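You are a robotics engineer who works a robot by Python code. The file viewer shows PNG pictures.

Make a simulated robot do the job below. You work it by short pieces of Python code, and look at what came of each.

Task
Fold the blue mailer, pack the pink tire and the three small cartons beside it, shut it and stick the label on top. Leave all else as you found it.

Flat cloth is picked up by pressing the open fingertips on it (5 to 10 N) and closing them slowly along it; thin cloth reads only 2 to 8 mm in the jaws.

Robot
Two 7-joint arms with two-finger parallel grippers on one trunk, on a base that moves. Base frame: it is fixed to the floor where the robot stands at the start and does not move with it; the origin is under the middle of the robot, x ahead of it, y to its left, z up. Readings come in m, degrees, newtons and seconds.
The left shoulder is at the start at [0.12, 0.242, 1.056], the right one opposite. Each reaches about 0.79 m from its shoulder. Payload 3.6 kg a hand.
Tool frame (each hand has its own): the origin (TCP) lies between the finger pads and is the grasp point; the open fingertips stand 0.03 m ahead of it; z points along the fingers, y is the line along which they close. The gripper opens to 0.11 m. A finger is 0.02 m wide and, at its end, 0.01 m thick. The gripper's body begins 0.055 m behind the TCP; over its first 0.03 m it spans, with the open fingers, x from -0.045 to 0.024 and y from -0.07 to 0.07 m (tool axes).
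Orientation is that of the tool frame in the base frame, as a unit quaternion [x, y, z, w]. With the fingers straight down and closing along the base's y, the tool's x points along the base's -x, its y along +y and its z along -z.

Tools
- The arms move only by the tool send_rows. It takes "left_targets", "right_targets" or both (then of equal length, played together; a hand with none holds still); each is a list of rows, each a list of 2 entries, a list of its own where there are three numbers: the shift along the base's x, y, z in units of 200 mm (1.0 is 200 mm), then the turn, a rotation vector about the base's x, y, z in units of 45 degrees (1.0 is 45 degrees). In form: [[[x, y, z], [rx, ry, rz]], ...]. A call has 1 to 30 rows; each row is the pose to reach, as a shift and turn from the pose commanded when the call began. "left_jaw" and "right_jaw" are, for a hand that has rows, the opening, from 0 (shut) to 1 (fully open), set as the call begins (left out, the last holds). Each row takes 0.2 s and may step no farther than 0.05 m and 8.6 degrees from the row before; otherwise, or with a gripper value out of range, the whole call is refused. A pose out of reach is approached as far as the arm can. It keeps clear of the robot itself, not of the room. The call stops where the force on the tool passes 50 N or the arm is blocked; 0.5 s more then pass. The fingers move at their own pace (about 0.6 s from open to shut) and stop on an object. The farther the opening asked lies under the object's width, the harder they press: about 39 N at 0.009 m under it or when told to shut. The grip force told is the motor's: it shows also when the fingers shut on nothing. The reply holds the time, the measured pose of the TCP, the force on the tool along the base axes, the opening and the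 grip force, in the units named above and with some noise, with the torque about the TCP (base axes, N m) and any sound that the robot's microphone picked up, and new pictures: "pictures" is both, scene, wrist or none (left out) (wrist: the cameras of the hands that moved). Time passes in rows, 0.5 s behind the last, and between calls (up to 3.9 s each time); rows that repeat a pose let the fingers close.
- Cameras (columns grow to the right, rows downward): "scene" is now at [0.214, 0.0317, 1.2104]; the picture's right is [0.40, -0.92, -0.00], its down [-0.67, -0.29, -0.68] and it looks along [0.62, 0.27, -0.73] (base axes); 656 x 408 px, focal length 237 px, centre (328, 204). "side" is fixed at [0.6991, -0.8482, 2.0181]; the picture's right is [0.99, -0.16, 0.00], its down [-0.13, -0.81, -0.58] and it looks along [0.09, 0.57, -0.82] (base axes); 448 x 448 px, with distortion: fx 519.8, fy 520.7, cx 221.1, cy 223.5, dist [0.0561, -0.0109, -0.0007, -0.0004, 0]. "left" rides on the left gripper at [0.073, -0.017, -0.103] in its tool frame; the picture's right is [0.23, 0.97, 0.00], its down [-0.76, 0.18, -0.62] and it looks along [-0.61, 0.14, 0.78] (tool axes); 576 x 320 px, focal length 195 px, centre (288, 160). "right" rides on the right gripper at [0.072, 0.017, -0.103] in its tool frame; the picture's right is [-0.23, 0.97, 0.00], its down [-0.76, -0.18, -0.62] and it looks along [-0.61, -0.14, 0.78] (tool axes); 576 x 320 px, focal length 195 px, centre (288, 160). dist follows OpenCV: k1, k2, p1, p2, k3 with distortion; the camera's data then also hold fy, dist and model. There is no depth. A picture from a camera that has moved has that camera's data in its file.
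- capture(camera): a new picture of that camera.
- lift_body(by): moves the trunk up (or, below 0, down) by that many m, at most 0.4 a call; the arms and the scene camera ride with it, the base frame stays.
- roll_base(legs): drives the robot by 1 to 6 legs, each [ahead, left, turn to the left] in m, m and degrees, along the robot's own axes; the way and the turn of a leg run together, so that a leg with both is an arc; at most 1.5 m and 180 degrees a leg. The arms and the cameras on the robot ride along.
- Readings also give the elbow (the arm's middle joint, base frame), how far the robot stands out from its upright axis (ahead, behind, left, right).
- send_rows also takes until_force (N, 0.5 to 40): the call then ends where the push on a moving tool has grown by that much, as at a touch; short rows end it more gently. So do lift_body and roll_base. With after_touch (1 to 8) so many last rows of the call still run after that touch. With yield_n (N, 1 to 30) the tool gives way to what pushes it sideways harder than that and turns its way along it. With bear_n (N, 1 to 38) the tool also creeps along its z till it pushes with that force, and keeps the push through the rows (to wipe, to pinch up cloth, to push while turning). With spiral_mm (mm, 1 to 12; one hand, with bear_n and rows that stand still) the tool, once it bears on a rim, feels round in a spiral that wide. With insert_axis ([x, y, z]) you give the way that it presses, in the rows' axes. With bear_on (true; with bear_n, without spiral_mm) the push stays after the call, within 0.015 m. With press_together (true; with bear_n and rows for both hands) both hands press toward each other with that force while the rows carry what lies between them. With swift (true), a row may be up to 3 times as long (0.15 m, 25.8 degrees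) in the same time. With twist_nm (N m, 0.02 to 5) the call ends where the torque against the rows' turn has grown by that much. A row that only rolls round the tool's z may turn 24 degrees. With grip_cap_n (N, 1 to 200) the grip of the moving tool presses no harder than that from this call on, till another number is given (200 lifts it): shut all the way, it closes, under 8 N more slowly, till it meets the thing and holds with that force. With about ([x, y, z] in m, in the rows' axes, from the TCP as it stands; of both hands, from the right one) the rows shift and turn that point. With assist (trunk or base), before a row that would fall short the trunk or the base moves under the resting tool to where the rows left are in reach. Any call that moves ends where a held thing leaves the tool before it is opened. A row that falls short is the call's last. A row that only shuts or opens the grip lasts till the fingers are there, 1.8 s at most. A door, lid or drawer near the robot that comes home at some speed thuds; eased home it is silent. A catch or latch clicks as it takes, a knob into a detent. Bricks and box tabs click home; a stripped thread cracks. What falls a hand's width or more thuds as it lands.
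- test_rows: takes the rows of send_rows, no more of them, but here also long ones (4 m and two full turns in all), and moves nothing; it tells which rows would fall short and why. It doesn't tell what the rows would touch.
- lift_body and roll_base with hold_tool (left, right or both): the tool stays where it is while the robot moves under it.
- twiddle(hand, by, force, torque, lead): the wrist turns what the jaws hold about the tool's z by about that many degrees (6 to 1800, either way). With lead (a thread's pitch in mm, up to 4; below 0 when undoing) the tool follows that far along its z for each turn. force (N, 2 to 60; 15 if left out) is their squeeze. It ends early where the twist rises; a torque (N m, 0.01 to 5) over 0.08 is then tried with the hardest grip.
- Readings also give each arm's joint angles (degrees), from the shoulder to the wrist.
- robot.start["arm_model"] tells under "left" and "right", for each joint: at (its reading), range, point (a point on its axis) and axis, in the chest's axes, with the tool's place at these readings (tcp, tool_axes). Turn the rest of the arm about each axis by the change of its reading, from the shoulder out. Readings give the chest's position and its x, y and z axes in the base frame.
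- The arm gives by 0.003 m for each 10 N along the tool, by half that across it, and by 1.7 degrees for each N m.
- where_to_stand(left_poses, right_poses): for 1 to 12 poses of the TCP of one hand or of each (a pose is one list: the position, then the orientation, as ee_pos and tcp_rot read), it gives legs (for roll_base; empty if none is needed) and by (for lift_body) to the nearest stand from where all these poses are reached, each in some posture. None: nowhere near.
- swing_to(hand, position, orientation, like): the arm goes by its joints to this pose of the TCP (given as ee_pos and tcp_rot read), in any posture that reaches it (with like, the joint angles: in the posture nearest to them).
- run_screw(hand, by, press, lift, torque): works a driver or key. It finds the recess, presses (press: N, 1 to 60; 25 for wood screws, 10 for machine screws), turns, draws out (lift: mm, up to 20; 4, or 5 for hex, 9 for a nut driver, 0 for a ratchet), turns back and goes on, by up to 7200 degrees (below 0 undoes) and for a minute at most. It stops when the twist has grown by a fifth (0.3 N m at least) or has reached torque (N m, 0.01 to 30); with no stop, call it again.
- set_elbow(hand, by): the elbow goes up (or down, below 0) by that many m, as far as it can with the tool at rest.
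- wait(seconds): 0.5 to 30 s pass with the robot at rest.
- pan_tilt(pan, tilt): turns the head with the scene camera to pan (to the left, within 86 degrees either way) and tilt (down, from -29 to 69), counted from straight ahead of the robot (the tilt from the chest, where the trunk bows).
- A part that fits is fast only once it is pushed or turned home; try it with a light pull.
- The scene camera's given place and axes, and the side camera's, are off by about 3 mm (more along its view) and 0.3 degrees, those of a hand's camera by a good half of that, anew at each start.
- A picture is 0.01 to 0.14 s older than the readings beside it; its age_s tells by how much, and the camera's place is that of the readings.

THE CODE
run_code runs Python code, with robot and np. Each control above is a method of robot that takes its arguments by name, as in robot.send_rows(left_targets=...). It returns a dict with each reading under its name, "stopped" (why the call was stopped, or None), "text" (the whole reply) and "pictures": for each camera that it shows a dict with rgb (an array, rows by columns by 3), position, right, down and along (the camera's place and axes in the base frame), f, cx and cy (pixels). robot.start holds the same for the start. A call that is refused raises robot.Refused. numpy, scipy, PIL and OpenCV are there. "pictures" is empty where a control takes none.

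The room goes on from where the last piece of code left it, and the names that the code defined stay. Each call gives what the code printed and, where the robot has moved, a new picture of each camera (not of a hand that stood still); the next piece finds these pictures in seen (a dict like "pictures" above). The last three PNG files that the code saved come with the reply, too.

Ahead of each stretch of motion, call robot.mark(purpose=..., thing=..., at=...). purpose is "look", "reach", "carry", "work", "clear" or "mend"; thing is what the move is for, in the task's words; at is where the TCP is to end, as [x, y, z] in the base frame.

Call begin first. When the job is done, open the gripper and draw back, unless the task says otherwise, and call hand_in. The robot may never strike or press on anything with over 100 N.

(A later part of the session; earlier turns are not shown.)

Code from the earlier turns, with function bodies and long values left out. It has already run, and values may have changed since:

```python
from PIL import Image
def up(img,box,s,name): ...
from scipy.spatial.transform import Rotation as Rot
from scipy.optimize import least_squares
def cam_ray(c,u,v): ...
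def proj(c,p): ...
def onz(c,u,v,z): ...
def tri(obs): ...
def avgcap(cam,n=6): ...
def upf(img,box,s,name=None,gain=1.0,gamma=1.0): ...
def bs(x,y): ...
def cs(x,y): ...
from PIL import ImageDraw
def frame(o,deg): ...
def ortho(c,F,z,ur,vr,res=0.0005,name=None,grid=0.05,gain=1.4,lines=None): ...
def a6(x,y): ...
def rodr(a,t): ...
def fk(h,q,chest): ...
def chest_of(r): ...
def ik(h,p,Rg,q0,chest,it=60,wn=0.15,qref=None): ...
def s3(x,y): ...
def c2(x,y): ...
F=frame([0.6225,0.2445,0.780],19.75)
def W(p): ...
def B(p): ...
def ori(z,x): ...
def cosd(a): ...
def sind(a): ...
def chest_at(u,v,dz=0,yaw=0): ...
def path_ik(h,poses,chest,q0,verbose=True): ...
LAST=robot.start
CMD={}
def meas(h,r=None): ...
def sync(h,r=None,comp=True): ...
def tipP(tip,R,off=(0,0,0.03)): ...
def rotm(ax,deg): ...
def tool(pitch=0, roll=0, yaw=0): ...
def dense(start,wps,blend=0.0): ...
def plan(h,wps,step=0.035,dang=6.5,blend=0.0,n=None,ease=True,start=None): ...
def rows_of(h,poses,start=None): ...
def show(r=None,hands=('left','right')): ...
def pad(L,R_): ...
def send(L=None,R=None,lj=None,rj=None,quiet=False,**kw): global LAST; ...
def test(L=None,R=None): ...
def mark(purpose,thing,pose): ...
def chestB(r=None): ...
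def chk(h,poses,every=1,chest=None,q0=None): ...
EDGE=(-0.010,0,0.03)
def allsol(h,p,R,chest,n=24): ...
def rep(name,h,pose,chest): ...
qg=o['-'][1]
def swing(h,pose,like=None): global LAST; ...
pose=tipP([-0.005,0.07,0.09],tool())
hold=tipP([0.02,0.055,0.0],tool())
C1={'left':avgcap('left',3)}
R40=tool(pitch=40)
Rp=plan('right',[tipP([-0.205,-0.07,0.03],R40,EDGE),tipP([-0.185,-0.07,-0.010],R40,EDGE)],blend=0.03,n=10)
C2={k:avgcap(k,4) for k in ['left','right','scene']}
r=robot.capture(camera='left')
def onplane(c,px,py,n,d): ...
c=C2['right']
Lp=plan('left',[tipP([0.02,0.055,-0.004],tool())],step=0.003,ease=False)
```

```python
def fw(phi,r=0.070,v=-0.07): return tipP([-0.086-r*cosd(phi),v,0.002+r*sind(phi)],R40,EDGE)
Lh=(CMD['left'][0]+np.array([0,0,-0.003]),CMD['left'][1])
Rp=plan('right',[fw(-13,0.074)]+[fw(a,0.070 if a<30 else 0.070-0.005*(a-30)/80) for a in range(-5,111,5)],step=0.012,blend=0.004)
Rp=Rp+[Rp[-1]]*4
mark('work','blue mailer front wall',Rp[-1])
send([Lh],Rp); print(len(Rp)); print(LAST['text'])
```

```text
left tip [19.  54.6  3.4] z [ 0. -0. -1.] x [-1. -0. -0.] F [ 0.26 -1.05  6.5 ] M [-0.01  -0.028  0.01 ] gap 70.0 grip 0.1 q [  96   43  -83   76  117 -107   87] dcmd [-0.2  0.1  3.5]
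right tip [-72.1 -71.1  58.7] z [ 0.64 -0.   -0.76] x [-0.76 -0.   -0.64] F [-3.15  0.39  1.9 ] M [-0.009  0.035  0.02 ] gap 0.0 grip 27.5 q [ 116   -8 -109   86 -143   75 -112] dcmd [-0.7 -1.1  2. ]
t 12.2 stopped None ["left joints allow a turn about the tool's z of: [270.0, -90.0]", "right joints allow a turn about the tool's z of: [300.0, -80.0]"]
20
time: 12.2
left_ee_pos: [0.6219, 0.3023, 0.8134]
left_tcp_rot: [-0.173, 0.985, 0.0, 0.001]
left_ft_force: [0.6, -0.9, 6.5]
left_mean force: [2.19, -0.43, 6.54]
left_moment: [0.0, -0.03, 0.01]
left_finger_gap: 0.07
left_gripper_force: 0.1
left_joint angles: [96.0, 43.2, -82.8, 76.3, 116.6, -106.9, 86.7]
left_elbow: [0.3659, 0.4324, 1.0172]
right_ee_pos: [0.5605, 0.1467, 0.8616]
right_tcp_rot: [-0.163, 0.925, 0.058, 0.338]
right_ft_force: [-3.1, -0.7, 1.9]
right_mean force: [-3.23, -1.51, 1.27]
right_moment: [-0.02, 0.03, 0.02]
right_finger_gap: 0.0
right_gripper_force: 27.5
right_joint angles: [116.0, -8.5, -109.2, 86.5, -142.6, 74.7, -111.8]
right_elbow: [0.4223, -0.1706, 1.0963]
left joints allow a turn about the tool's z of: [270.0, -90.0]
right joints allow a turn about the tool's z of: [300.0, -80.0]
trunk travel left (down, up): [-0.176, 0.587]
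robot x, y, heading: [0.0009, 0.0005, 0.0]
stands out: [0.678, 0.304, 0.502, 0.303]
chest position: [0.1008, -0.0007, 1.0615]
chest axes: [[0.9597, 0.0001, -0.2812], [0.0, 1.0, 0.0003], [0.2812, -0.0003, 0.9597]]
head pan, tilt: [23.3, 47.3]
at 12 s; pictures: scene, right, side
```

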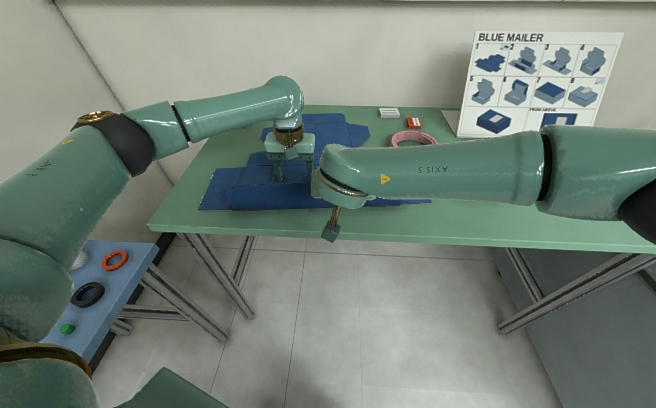

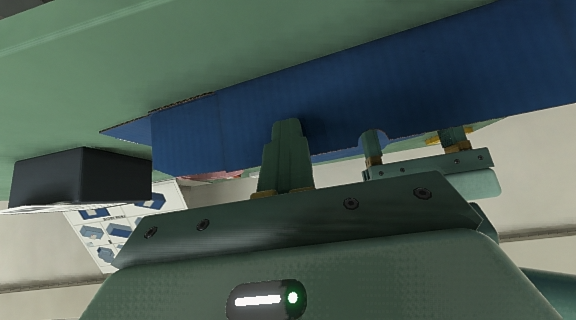

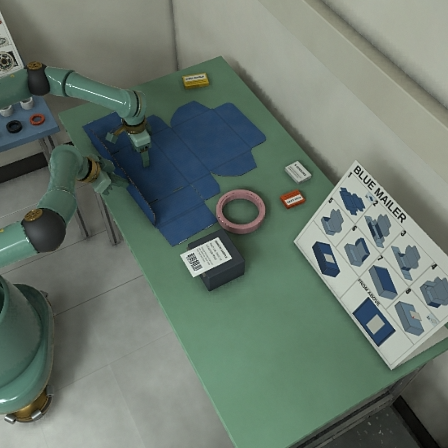

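```python
# wire model of the mailer, in its own frame (mm): x away from robot, y left, mid-plane at z=1.5
G=dict(a=84.5,b=126,H=78.5,eb=124,e=80,So=79,sp=7,Si=76,Lb=78,Ld=165,lb=114.5,du=70,tk=73)
def hinge(p,ax,deg):
    T=np.eye(4); R=rotm(ax,deg); T[:3,:3]=R; T[:3,3]=np.array(p,float)-R@np.array(p,float); return T
ST0=dict(u=-1.5,v=-1.0,w=0.3,yaw=0,rl=0,pt=0,front=0,back=0,lid=0,tuck=0,efl=0,efr=0,ebl=0,ebr=0,sl=0,sr=0,pl=0,pr=0,il=0,ir=0,dl=0,dr=0)
def model(s):
    g=G; a,b=g['a'],g['b']; z=1.5
    T0=np.eye(4); T0[:3,:3]=rotm([0,0,1],s['yaw'])@rotm([1,0,0],s['rl'])@rotm([0,1,0],s['pt']); T0[:3,3]=[s['u'],s['v'],s['w']]
    out={}; TT={}
    def add(n,T,pts): 
        P=np.array([[x,y,z,1] for x,y in pts],float); out[n]=(P@T.T)[:,:3]/1000; TT[n]=T
    add('base',T0,[(-a,-b),(-a,b),(a,b),(a,-b)])
    Tf=T0@hinge([-a,0,z],[0,1,0],s['front']); Tb=T0@hinge([a,0,z],[0,-1,0],s['back'])
    eb=g['eb'];H=g['H'];e=g['e']
    add('front',Tf,[(-a,-eb),(-a,eb),(-a-H,eb),(-a-H,10),(-a-H+10,0),(-a-H,-10),(-a-H,-eb)])
    x1=a+g['Lb']; x2=x1+g['Ld']; lb=g['lb']
    add('back',Tb,[(a,-eb),(a,eb),(x1,eb),(x1,-eb)])
    Tl=Tb@hinge([x1,0,z],[0,-1,0],s['lid']); add('lid',Tl,[(x1,-lb),(x1,lb),(x2,lb),(x2,-lb)])
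    Tt=Tl@hinge([x2,0,z],[0,-1,0],s['tuck']); x3=x2+g['tk']
    add('tuck',Tt,[(x2,-112),(x2,112),(x3-16,110),(x3-5,105),(x3,94),(x3,-94),(x3-5,-105),(x3-16,-110),])
    for k,sg in (('l',1),('r',-1)):
        for n,Tw,sx in (('ef',Tf,-1),('eb',Tb,1)):
            add(n+k,Tw@hinge([0,sg*eb,z],[sg,0,0],s[n+k]),[(sx*(a+2),sg*eb),(sx*(a+2),sg*(eb+e-4)),(sx*(a+6),sg*(eb+e)),(sx*(a+59),sg*(eb+e)),(sx*(a+73),sg*(eb+e-28)),(sx*(a+75),sg*eb)])
        y1=b+g['So'];y2=y1+g['sp'];y3=y2+g['Si']
        Ts=T0@hinge([0,sg*b,z],[sg,0,0],s['s'+k]); add('s'+k,Ts,[(-85,sg*b),(-85,sg*y1),(85,sg*y1),(85,sg*b)])
        Tp=Ts@hinge([0,sg*y1,z],[sg,0,0],s['p'+k]); add('p'+k,Tp,[(-81,sg*y1),(-81,sg*y2),(81,sg*y2),(81,sg*y1)])
        Ti=Tp@hinge([0,sg*y2,z],[sg,0,0],s['i'+k]); add('i'+k,Ti,[(-81,sg*y2),(-79,sg*y3),(-59,sg*y3),(-59,sg*(y3+4)),(-31,sg*(y3+4)),(-31,sg*y3),(31,sg*y3),(31,sg*(y3+4)),(59,sg*(y3+4)),(59,sg*y3),(79,sg*y3),(81,sg*y2)])
        add('d'+k,Tl@hinge([0,sg*lb,z],[sg,0,0],s['d'+k]),[(x1+3,sg*lb),(x1+7,sg*(lb+16)),(x1+20,sg*(lb+35)),(x1+45,sg*(lb+56)),(x1+75,sg*(lb+70)),(x1+133,sg*(lb+70)),(x2-6,sg*lb)])
        for j,sx in enumerate((-1,1)): add('slot'+k+str(j),T0,[(sx*27.5,sg*118),(sx*62,sg*118),(sx*62,sg*122.5),(sx*27.5,sg*122.5)])
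    out['_T']=TT
    return out
def overlay(c,s,box=None,sc=3,name=None,gain=1.4,only=None,extra=None,flip=False):
    Hh,Ww=c['rgb'].shape[:2]; box=box or (0,0,Ww,Hh)
    im=Image.fromarray(upf(c['rgb'],box,sc,None,gain)); d=ImageDraw.Draw(im)
    M=model(s) if s else {}
    Ls=[(np.vstack([P,P[:1]]),(255,60,60)) for n,P in M.items() if n!='_T' and (only is None or n in only)]
    if extra: Ls+=[(np.array(P),(255,255,0)) for P in extra]
    for P,col in Ls:
        Pd=np.vstack([np.linspace(P[i],P[i+1],8) for i in range(len(P)-1)])@F[1].T+F[0]
        ok=(Pd-c['position'])@c['along']>0.02
        px=(proj(c,Pd)-[box[0],box[1]]+0.5)*sc
        for i in range(len(px)-1):
            if ok[i] and ok[i+1]: d.line([tuple(px[i]),tuple(px[i+1])],fill=col)
    if flip: im=im.rotate(180)
    if name: im.save(name)
    return im
def snap(n=3,cams=('left','right','scene','side')): return {k:avgcap(k,n) for k in cams}
C=snap()
ST=dict(ST0,front=112)
overlay(C['side'],ST,(60,80,290,270),5,'a.png'); overlay(C['left'],ST,None,2,'b.png'); overlay(C['right'],ST,None,2,'c.png');
```

```text
at 12 s; pictures: a.png, b.png, c.png
```

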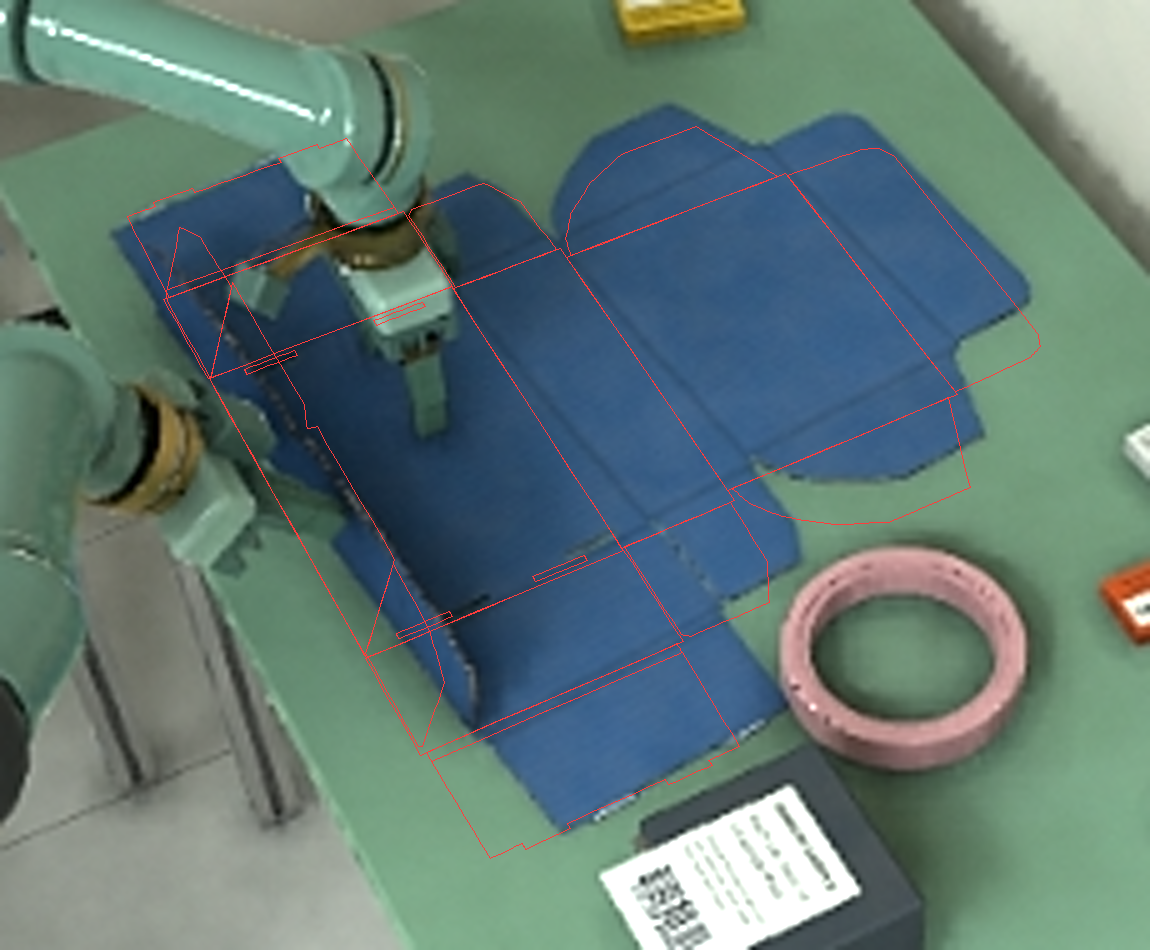

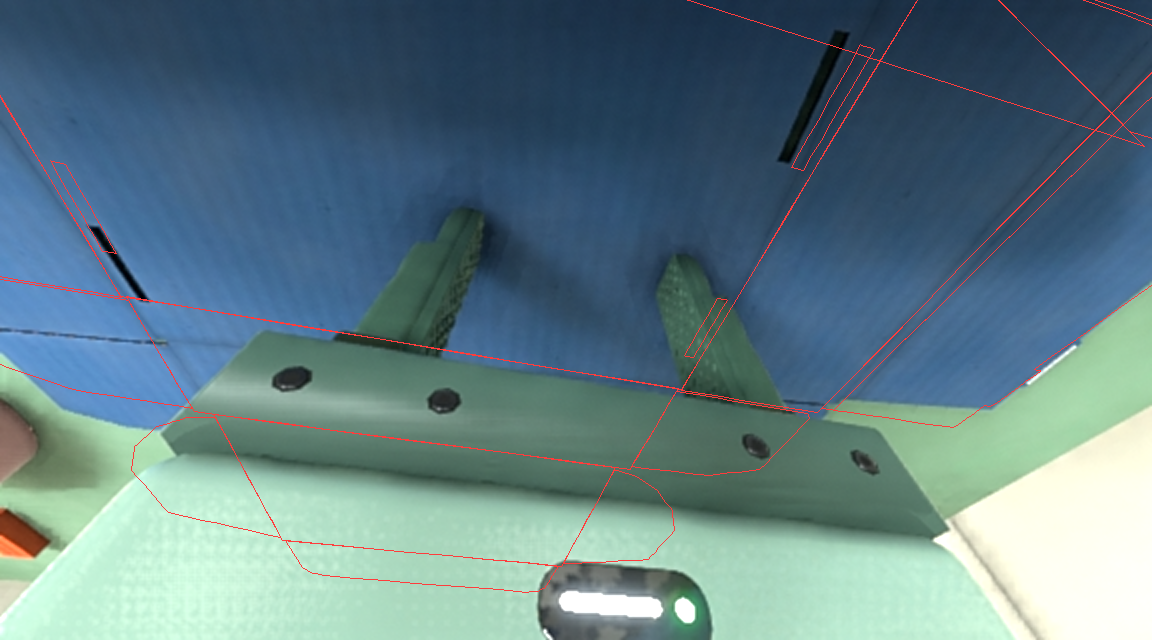

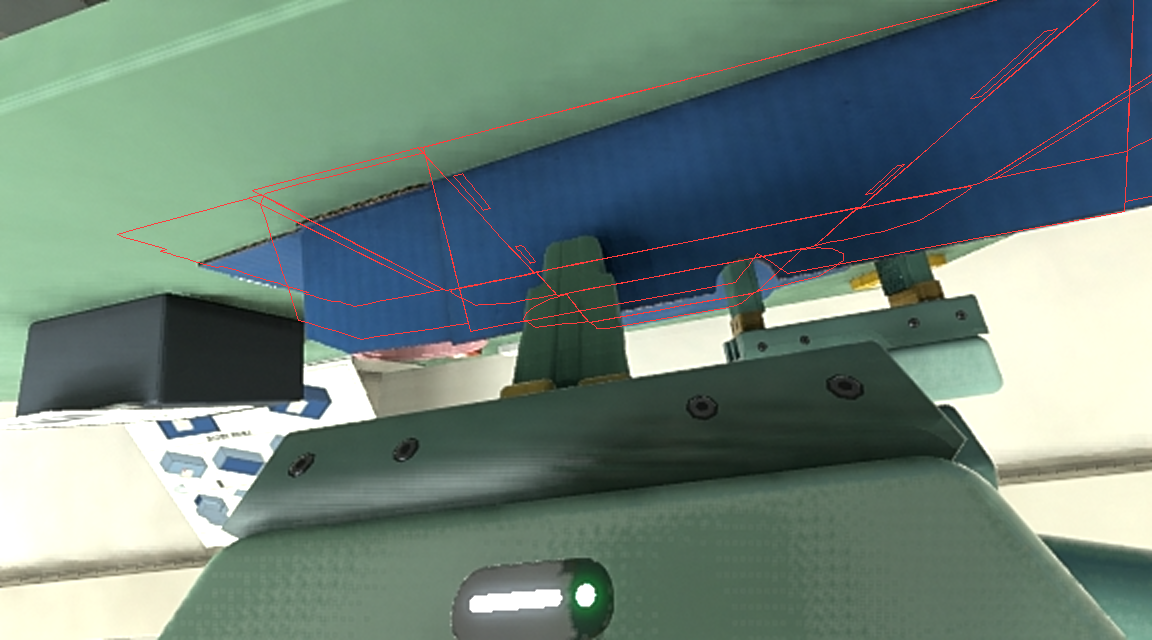

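```python
def ptof(M,n,xy):
    if isinstance(xy,int): return M[n][xy]
    z=xy[2] if len(xy)>2 else 1.5
    return (M['_T'][n]@np.array([xy[0],xy[1],z,1.]))[:3]/1000
def px_of(box,sc): return lambda x,y:(box[0]+x/sc-0.5,box[1]+y/sc-0.5)
def fit(s0,free,obs,prior=0.0):
    # obs: (cam,(px,py),panel,local point or vertex[,second point => pixel lies on that line])
    def res(x):
        s=dict(s0); s.update(zip(free,x)); M=model(s); r=[]
        for o in obs:
            c,px,n,a=o[:4]; p=proj(c,W(ptof(M,n,a)))[0]
            if len(o)==4: r+=list(p-px)
            else:
                q=proj(c,W(ptof(M,n,o[4])))[0]; t=(q-p)/np.linalg.norm(q-p); r.append(t[0]*(px[1]-p[1])-t[1]*(px[0]-p[0]))
        return np.r_[r,prior*(x-np.array([s0[k] for k in free]))]
    o=least_squares(res,np.array([s0[k] for k in free],float),loss='soft_l1',diff_step=None,x_scale=1.0)
    s=dict(s0); s.update(zip(free,o.x)); print({k:round(float(s[k]),1) for k in free},'res',np.round(o.fun[:-len(free)],1)); return s
f=px_of((60,80),5); g=px_of((0,0),2)
obs=[(C['side'],f(563,830),'ir',1),(C['side'],f(789,709),'ir',10),(C['side'],f(112,235),'il',1),(C['side'],f(985,434),'dr',5),(C['side'],f(668,104),'dl',5),
(C['left'],g(841,33),'base',(-62,120.3,3)),(C['left'],g(785,160),'base',(-27.5,120.3,3)),(C['left'],g(95,227),'base',(27.5,-120.3,3)),(C['left'],g(143,298),'base',(62,-120.3,3)),
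(C['right'],g(198,265),'ir',1),(C['right'],g(680,300),'front',6,),][:-1]
obs+=[(C['right'],g(660,303),'front',(-163,-100),(-163,100)),(C['right'],g(1000,238),'front',(-163,-100),(-163,100)),(C['side'],f(400,565),'front',(-163,-100),(-163,100)),(C['side'],f(270,385),'front',(-163,-100),(-163,100))]
ST=fit(dict(ST,yaw=7,front=95),['u','v','yaw','front'],obs)
overlay(C['side'],ST,(60,80,290,270),4,'a.png'); overlay(C['right'],ST,None,2,'c.png');
```

```text
{'u': 9.4, 'v': -3.7, 'yaw': 5.9, 'front': 95.1} res [ 0.   2.2  1.1  0.3 -0.9  0.5  0.1  1.2 -0.3  0.7  1.  -0.2 -0.   1.1
 -1.3  0.4  0.9  2.7 -1.   0.3 -1.2  0.5 -0.6  0.8]
at 12 s; pictures: a.png, c.png
```

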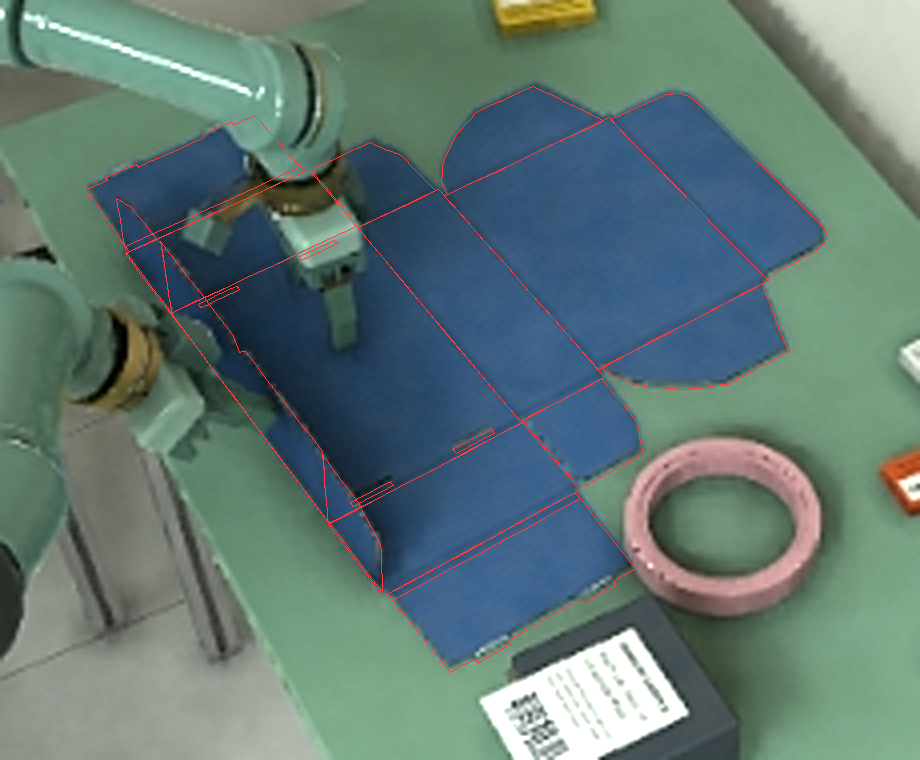

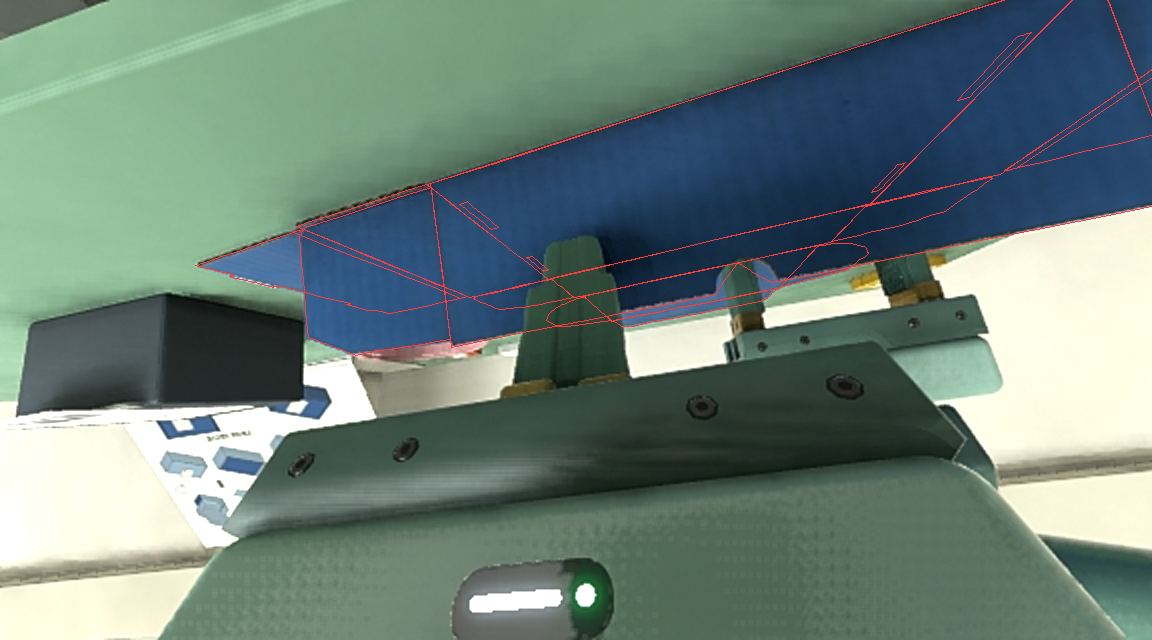

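```python
def loc(s,p):   # mailer frame (m) -> table frame
    return np.array([s['u'],s['v'],s['w']])/1000+rotm([0,0,1],s['yaw'])@np.array(p,float)
def fw2(phi,r,v=-0.058): return tipP(loc(ST,[-0.0845-r*cosd(phi),v,0.0015+r*sind(phi)]),R40,EDGE)
print(fw2(93,0.064)[0],CMD['right'][0])
Lh=(CMD['left'][0]+np.array([0,0,-0.005]),CMD['left'][1])
Rp=[CMD['right']]*2+plan('right',[fw2(a,0.064) for a in range(98,119,4)],step=0.006)
Rp=Rp+[Rp[-1]]*3
mark('work','blue mailer front wall',Rp[-1])
send([Lh],Rp); print([l for l in LAST['text'].split('\n') if 'mean' in l])
Ca=snap(2)
Rp=plan('right',[fw2(a,0.066) for a in range(114,59,-6)],step=0.012)
mark('clear','blue mailer front wall',Rp[-1])
send(None,Rp)
C=snap()
overlay(Ca['right'],dict(ST,front=120),None,2,'a.png',only=['front','efr','ir','sr']); overlay(C['right'],dict(ST,front=90),None,2,'b.png',only=['front','efr','ir','sr']); overlay(C['side'],dict(ST,front=90),(60,80,290,270),4,'c.png');
```

```text
[-0.09233651 -0.06972562  0.08226575] [-0.09071276 -0.07        0.07963348]
left tip [19.1 54.6  3.4] z [ 0. -0. -1.] x [-1. -0. -0.] F [-0.55 -0.65 14.7 ] M [0.1  0.07 0.02] gap 70.0 grip 0.1 q [  96   43  -83   76  117 -107   86] dcmd [-0.1  0.1  8.5]
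right tip [-48.5 -68.9  53. ] z [ 0.64  0.   -0.77] x [-0.77 -0.01 -0.64] F [-4.72 -0.11  0.  ] M [-0.002  0.054 -0.02 ] gap 0.0 grip 27.4 q [ 114  -11 -109   79 -140   72 -116] dcmd [-2.  -2.   1.1]
t 14.5 stopped None ["left joints allow a turn about the tool's z of: [270.0, -90.0]", "right joints allow a turn about the tool's z of: [300.0, -70.0]"]
['left_mean force: [-0.8, -0.63, 15.0]', 'right_mean force: [-3.33, -1.35, -0.49]']
left tip [19.1 54.6  3.4] z [ 0. -0. -1.] x [-1. -0. -0.] F [-1.31 -0.7  15.4 ] M [0.071 0.081 0.   ] gap 70.0 grip 0.1 q [  96   43  -83   76  117 -107   86] dcmd [-0.1  0.1  8.5]
right tip [-111.1  -74.2   54.2] z [ 0.65  0.   -0.76] x [-0.76 -0.   -0.65] F [ 0.17 -0.7  -0.8 ] M [0.022 0.003 0.01 ] gap 0.0 grip 27.9 q [ 118   -6 -111   96 -146   78 -105] dcmd [-2.  -0.8  1.6]
t 16.3 stopped None ["right joints allow a turn about the tool's z of: [290.0, -90.0]"]
at 16 s; pictures: scene, right, side, a.png, b.png, c.png
```

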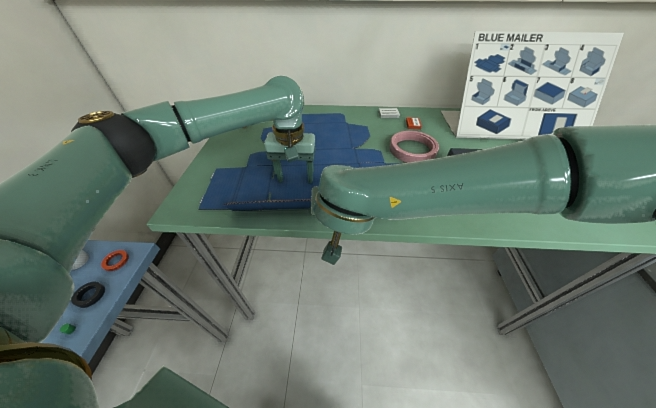

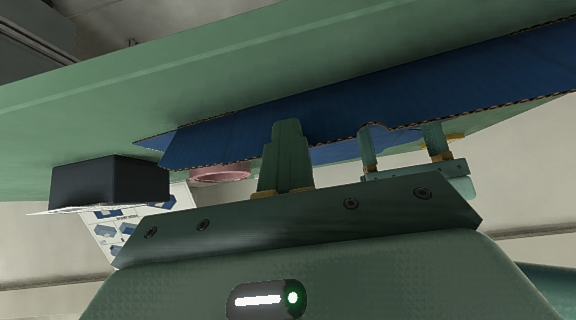

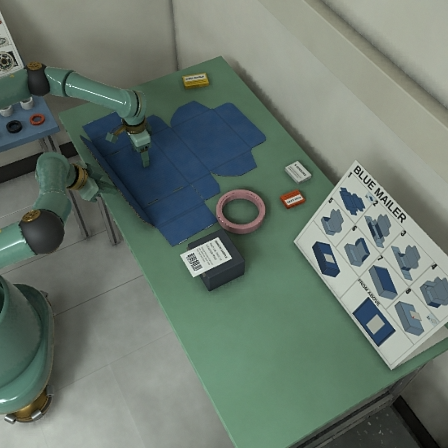

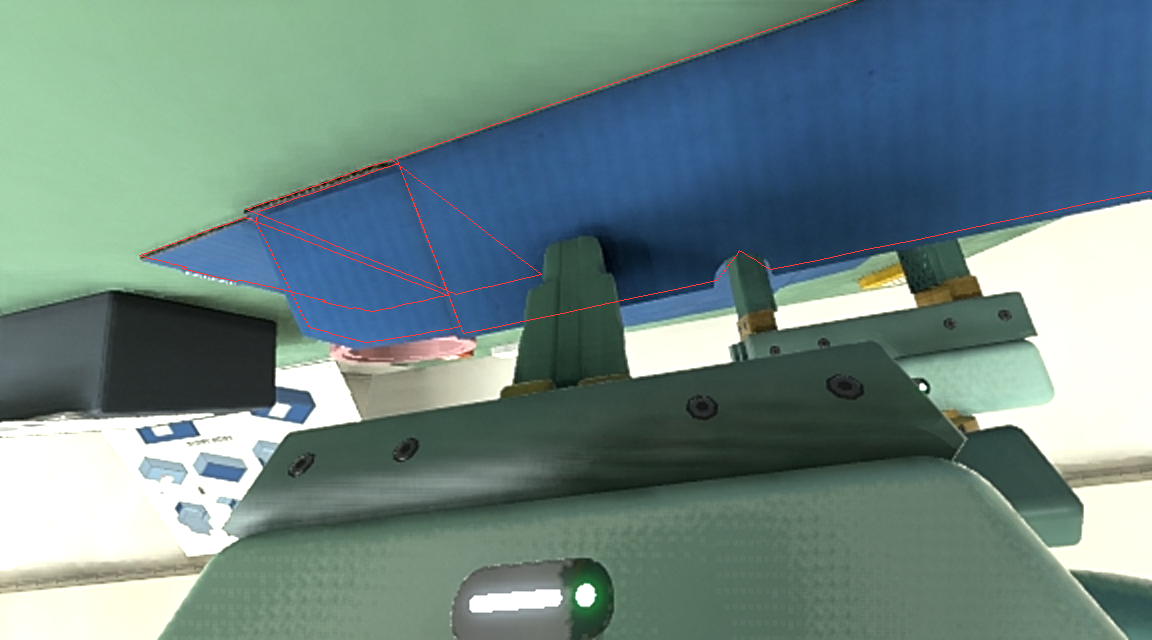

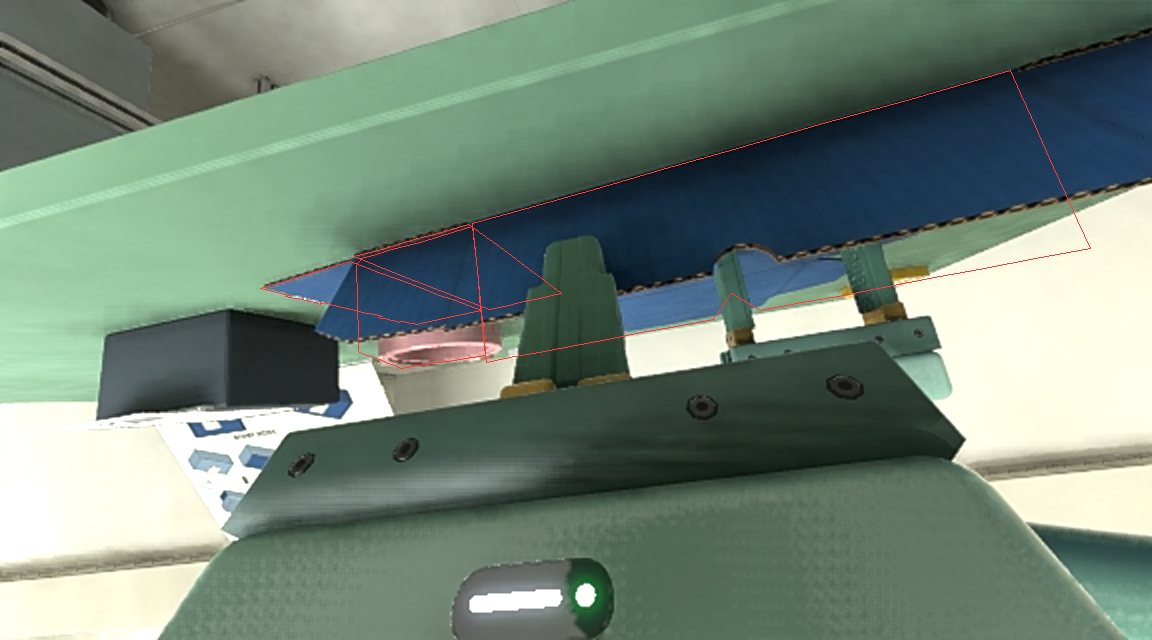

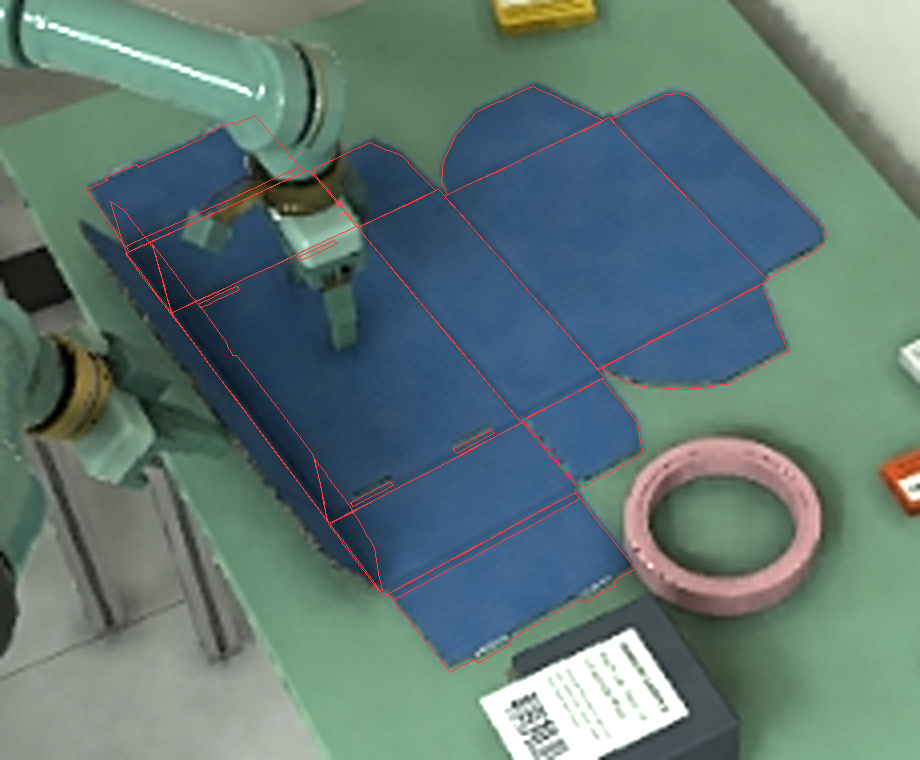

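```python
f=px_of((60,80),4); g=px_of((0,0),2)
top=((-163,-100),(-163,100))
ST=fit(dict(ST,front=65),['front'],[(C['right'],g(660,284),'front',*top),(C['right'],g(1000,215),'front',*top),(C['right'],g(480,318),'front',*top),(C['side'],f(140,310),'front',*top),(C['side'],f(270,485),'front',*top)])
def rest(t=1.0):
    global LAST
    LAST=robot.wait(seconds=t); show(); 
    return LAST
r=rest(1.5); print({k:np.round(np.array(v)@F[1],2) for k,v in r.items() if 'mean' in k})
C=snap()
overlay(C['right'],ST,(130,80,450,200),4,'a.png',only=['front','efr']);
```

```text
{'front': 60.3} res [-0.7  1.2 -3.   1.1  1.1]
left tip [19.1 54.6  3.4] z [ 0. -0. -1.] x [-1. -0. -0.] F [-1.06  0.59 15.1 ] M [0.08  0.046 0.   ] gap 70.0 grip 0.1 q [  96   43  -83   76  117 -107   86] dcmd [-0.1  0.1  8.5]
right tip [-111.1  -74.1   54.3] z [ 0.64 -0.   -0.76] x [-0.76 -0.   -0.64] F [-0.42 -0.28 -0.6 ] M [-0.015  0.016  0.   ] gap 0.0 grip 27.3 q [ 118   -6 -111   96 -146   78 -105] dcmd [-1.9 -0.6  1.7]
t 17.8 stopped None []
{'left_mean force': array([-1.39,  0.27, 15.21]), 'right_mean force': array([-0.38,  0.05, -0.16])}
at 18 s; pictures: scene, side, a.png
```

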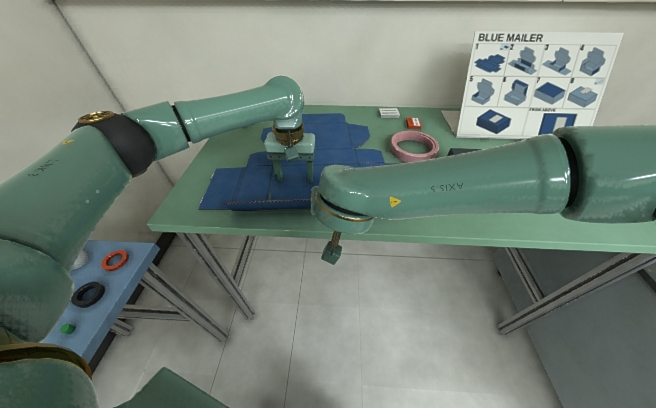

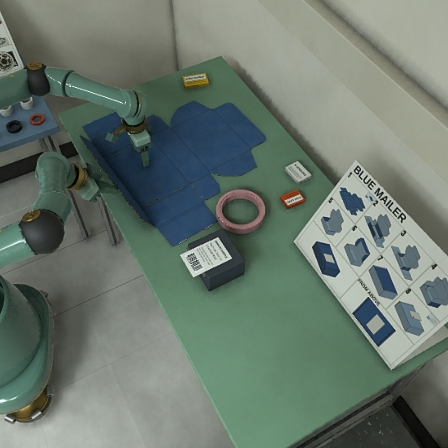

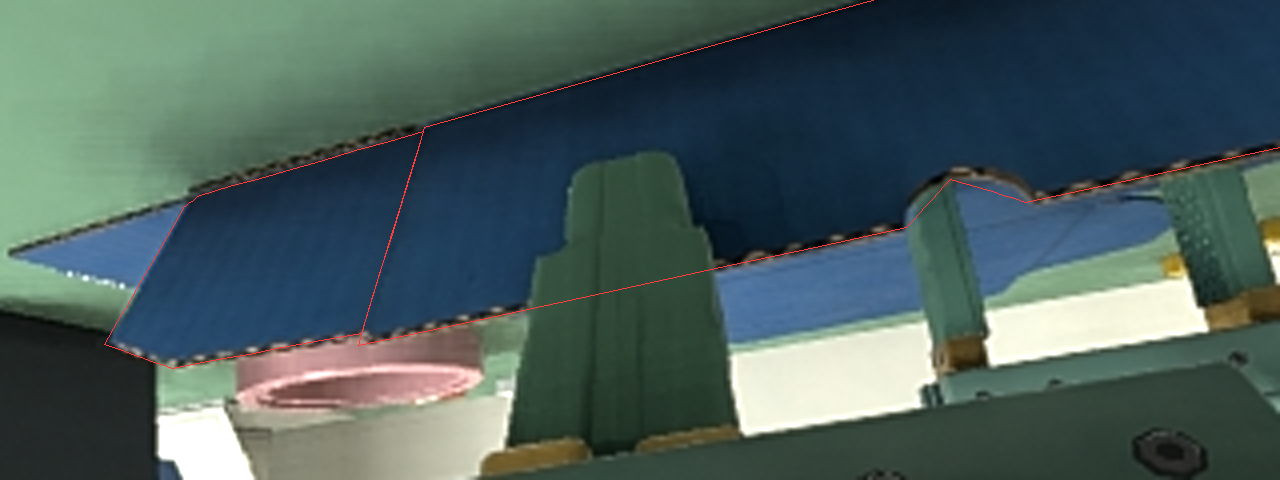

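```python
def means(r=None):
    r=r or LAST; print({k:np.round(np.array(v)@F[1],2) for k,v in r.items() if 'mean' in k})
def fw3(th,r=0.066,v=-0.060,R=R40):
    d=np.array([-cosd(th),0,sind(th)]); n=np.array([-sind(th),0,-cosd(th)])
    lead=np.array([-0.0845,v,0.0015])+r*d+0.0015*n
    deep=min(0,0.02*(R[:,0]@n))
    return tipP(loc(ST,lead-deep*n)+np.array([0.0015,0,-0.001]),R,EDGE)
Rp=plan('right',[fw3(a) for a in range(70,156,5)],step=0.013,blend=0.004)
Rp=Rp+[Rp[-1]]*3
mark('work','blue mailer front wall',Rp[-1])
send(None,Rp); means()
Ca=snap(2,('right','side'))
r=rest(2.0); means()
Rp=plan('right',[fw3(a) for a in range(150,69,-5)],step=0.015)
mark('clear','blue mailer front wall',Rp[-1])
send(None,Rp+[Rp[-1]]*2); means()
C=snap()
overlay(Ca['right'],dict(ST,front=155),(100,40,500,240),3,'a.png',only=['front','efr','ir','sr']); overlay(C['right'],dict(ST,front=85),(100,40,500,240),3,'b.png',only=['front','efr','ir','sr']); overlay(C['side'],dict(ST,front=85),(60,80,290,270),4,'c.png');
```

```text
left tip [19.1 54.5  3.4] z [ 0.01 -0.   -1.  ] x [-1.   -0.   -0.01] F [ 2.33 -0.31 14.5 ] M [ 0.047 -0.017 -0.01 ] gap 70.0 grip 0.1 q [  96   43  -83   76  116 -107   86] dcmd [-0.3  0.1  8.5]
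right tip [-23.5 -69.8  35.8] z [ 0.64 -0.   -0.76] x [-0.76 -0.   -0.64] F [-9.87 -2.94 13.3 ] M [-0.032  0.118 -0.02 ] gap 0.0 grip 27.9 q [ 111  -14 -111   69 -138   67 -119] dcmd [-5.5 -3.5  7.4]
t 20.5 stopped None ["right joints allow a turn about the tool's z of: [310.0, -60.0]"]
{'left_mean force': array([ 3.49, -0.31, 15.09]), 'right_mean force': array([-10.72,  -2.67,  15.29])}
left tip [19.1 54.6  3.4] z [ 0. -0. -1.] x [-1. -0. -0.] F [ 2.75 -0.03 14.5 ] M [0.051 0.024 0.04 ] gap 70.0 grip 0.1 q [  96   43  -83   76  116 -107   86] dcmd [-0.2  0.1  8.5]
right tip [-23.2 -70.1  33.7] z [ 0.65 -0.   -0.76] x [-0.76 -0.   -0.65] F [-8.81 -2.04 11.8 ] M [-0.031  0.149 -0.02 ] gap 0.0 grip 27.3 q [ 110  -14 -111   69 -138   67 -119] dcmd [-5.3 -3.8  5.3]
t 23.1 stopped None []
{'left_mean force': array([ 2.16, -0.3 , 14.61]), 'right_mean force': array([-8.43, -2.26, 11.4 ])}
left tip [19.2 54.7  3.4] z [ 0. -0. -1.] x [-1. -0. -0.] F [-1.07  0.28 16.4 ] M [0.104 0.111 0.02 ] gap 70.0 grip 0.0 q [  96   43  -83   76  116 -107   86] dcmd [-0.   0.2  8.5]
right tip [-97.8 -76.6  56.2] z [ 0.65 -0.   -0.76] x [-0.76 -0.   -0.65] F [ 0.53 -0.3  -0.3 ] M [0.01  0.028 0.03 ] gap 0.0 grip 27.7 q [ 117   -7 -110   94 -145   77 -107] dcmd [ 0.7 -2.   0.2]
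t 25.7 stopped None ["right joints allow a turn about the tool's z of: [290.0, -90.0]"]
{'left_mean force': array([-1.16,  0.1 , 16.91]), 'right_mean force': array([0.14, 0.31, 0.23])}
at 26 s; pictures: scene, right, side, a.png, b.png, c.png
```

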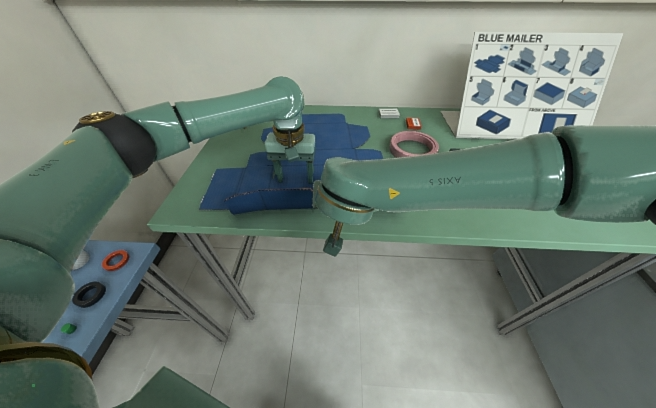

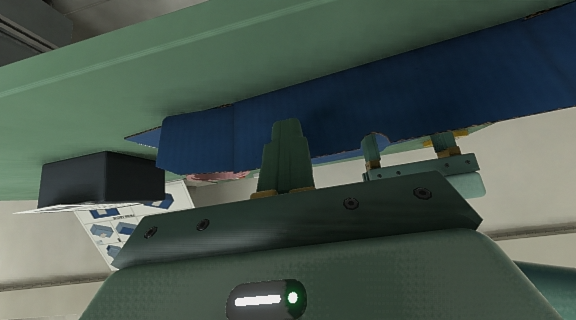

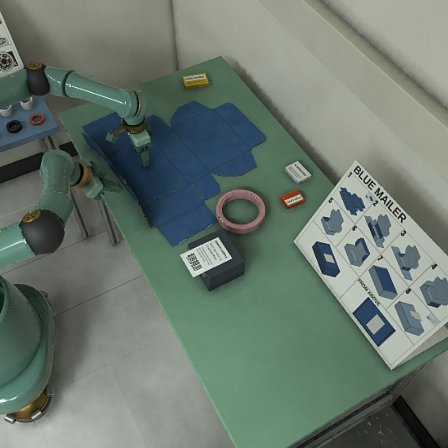

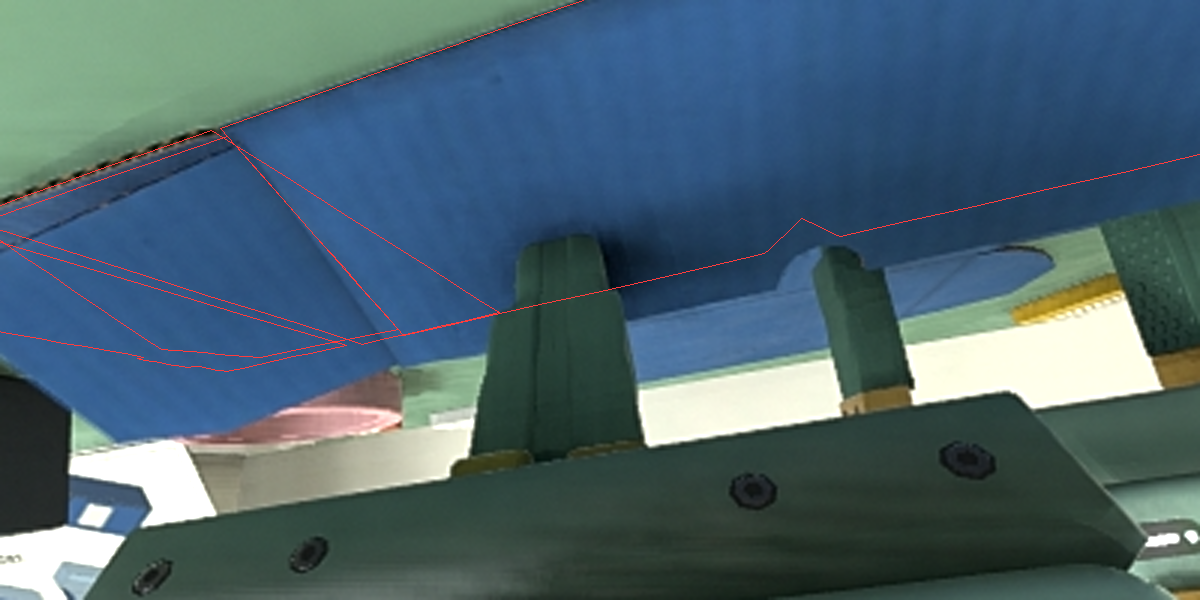

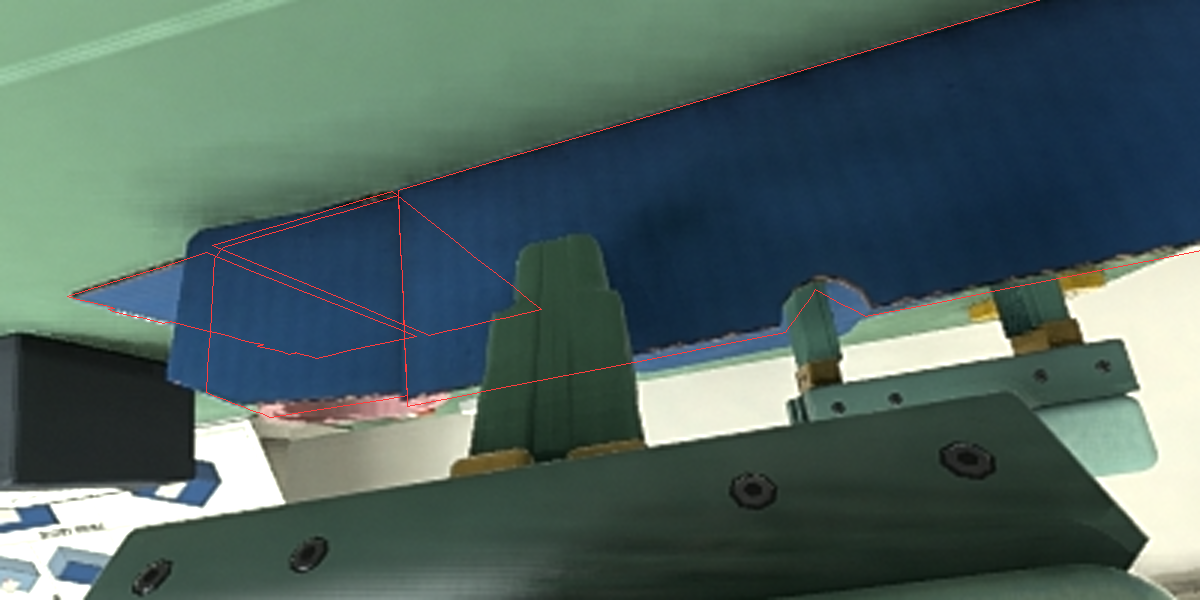

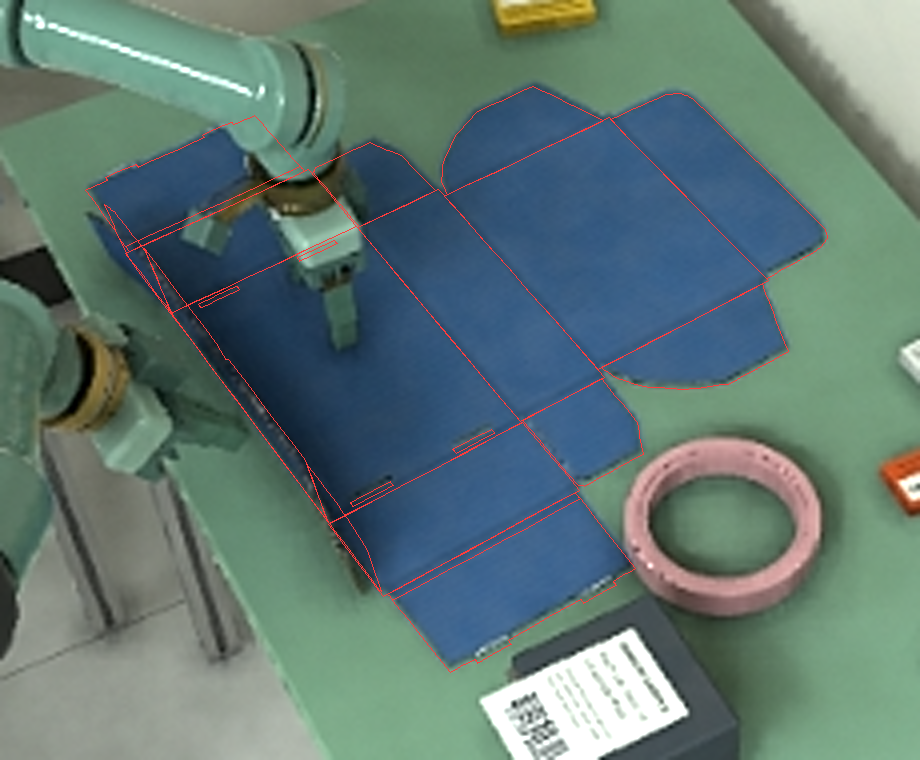

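```python
g=px_of((100,40),3); f=px_of((60,80),4)
s1=fit(dict(ST,front=145,efr=-20),['front','efr'],[(Ca['right'],g(700,306),'front',*top),(Ca['right'],g(1000,242),'front',*top),(Ca['right'],g(440,360),'front',*top),(Ca['right'],g(115,442),'efr',3),(Ca['right'],g(230,433),'efr',4)])
ST=fit(dict(ST,front=82,efr=-10,efl=-10),['front','efr','efl'],[(C['right'],g(700,343),'front',*top),(C['right'],g(1000,280),'front',*top),(C['right'],g(440,390),'front',*top),(C['right'],g(167,380),'efr',3),(C['right'],g(250,405),'efr',4),(C['side'],f(89,214),'efl',3),(C['side'],f(363,592),'efr',2)])
overlay(C['scene'],ST,(190,140,390,230),6,'a.png',only=['front','efr','efl','il','sl']);
upf(Ca['right']['rgb'],(60,60,260,200),6,'b.png',1.6);
```

```text
{'front': 144.5, 'efr': -20.7} res [ 0.4  0.4  0.  -3.4 -0.1 -0.4 -1. ]
{'front': 80.3, 'efr': -7.9, 'efl': -6.9} res [ 0.5 -0.5 -1.1  0.3 -0.1 -3.   1.1 -0.  -0.   1.1  1.8]
at 26 s; pictures: a.png, b.png
```

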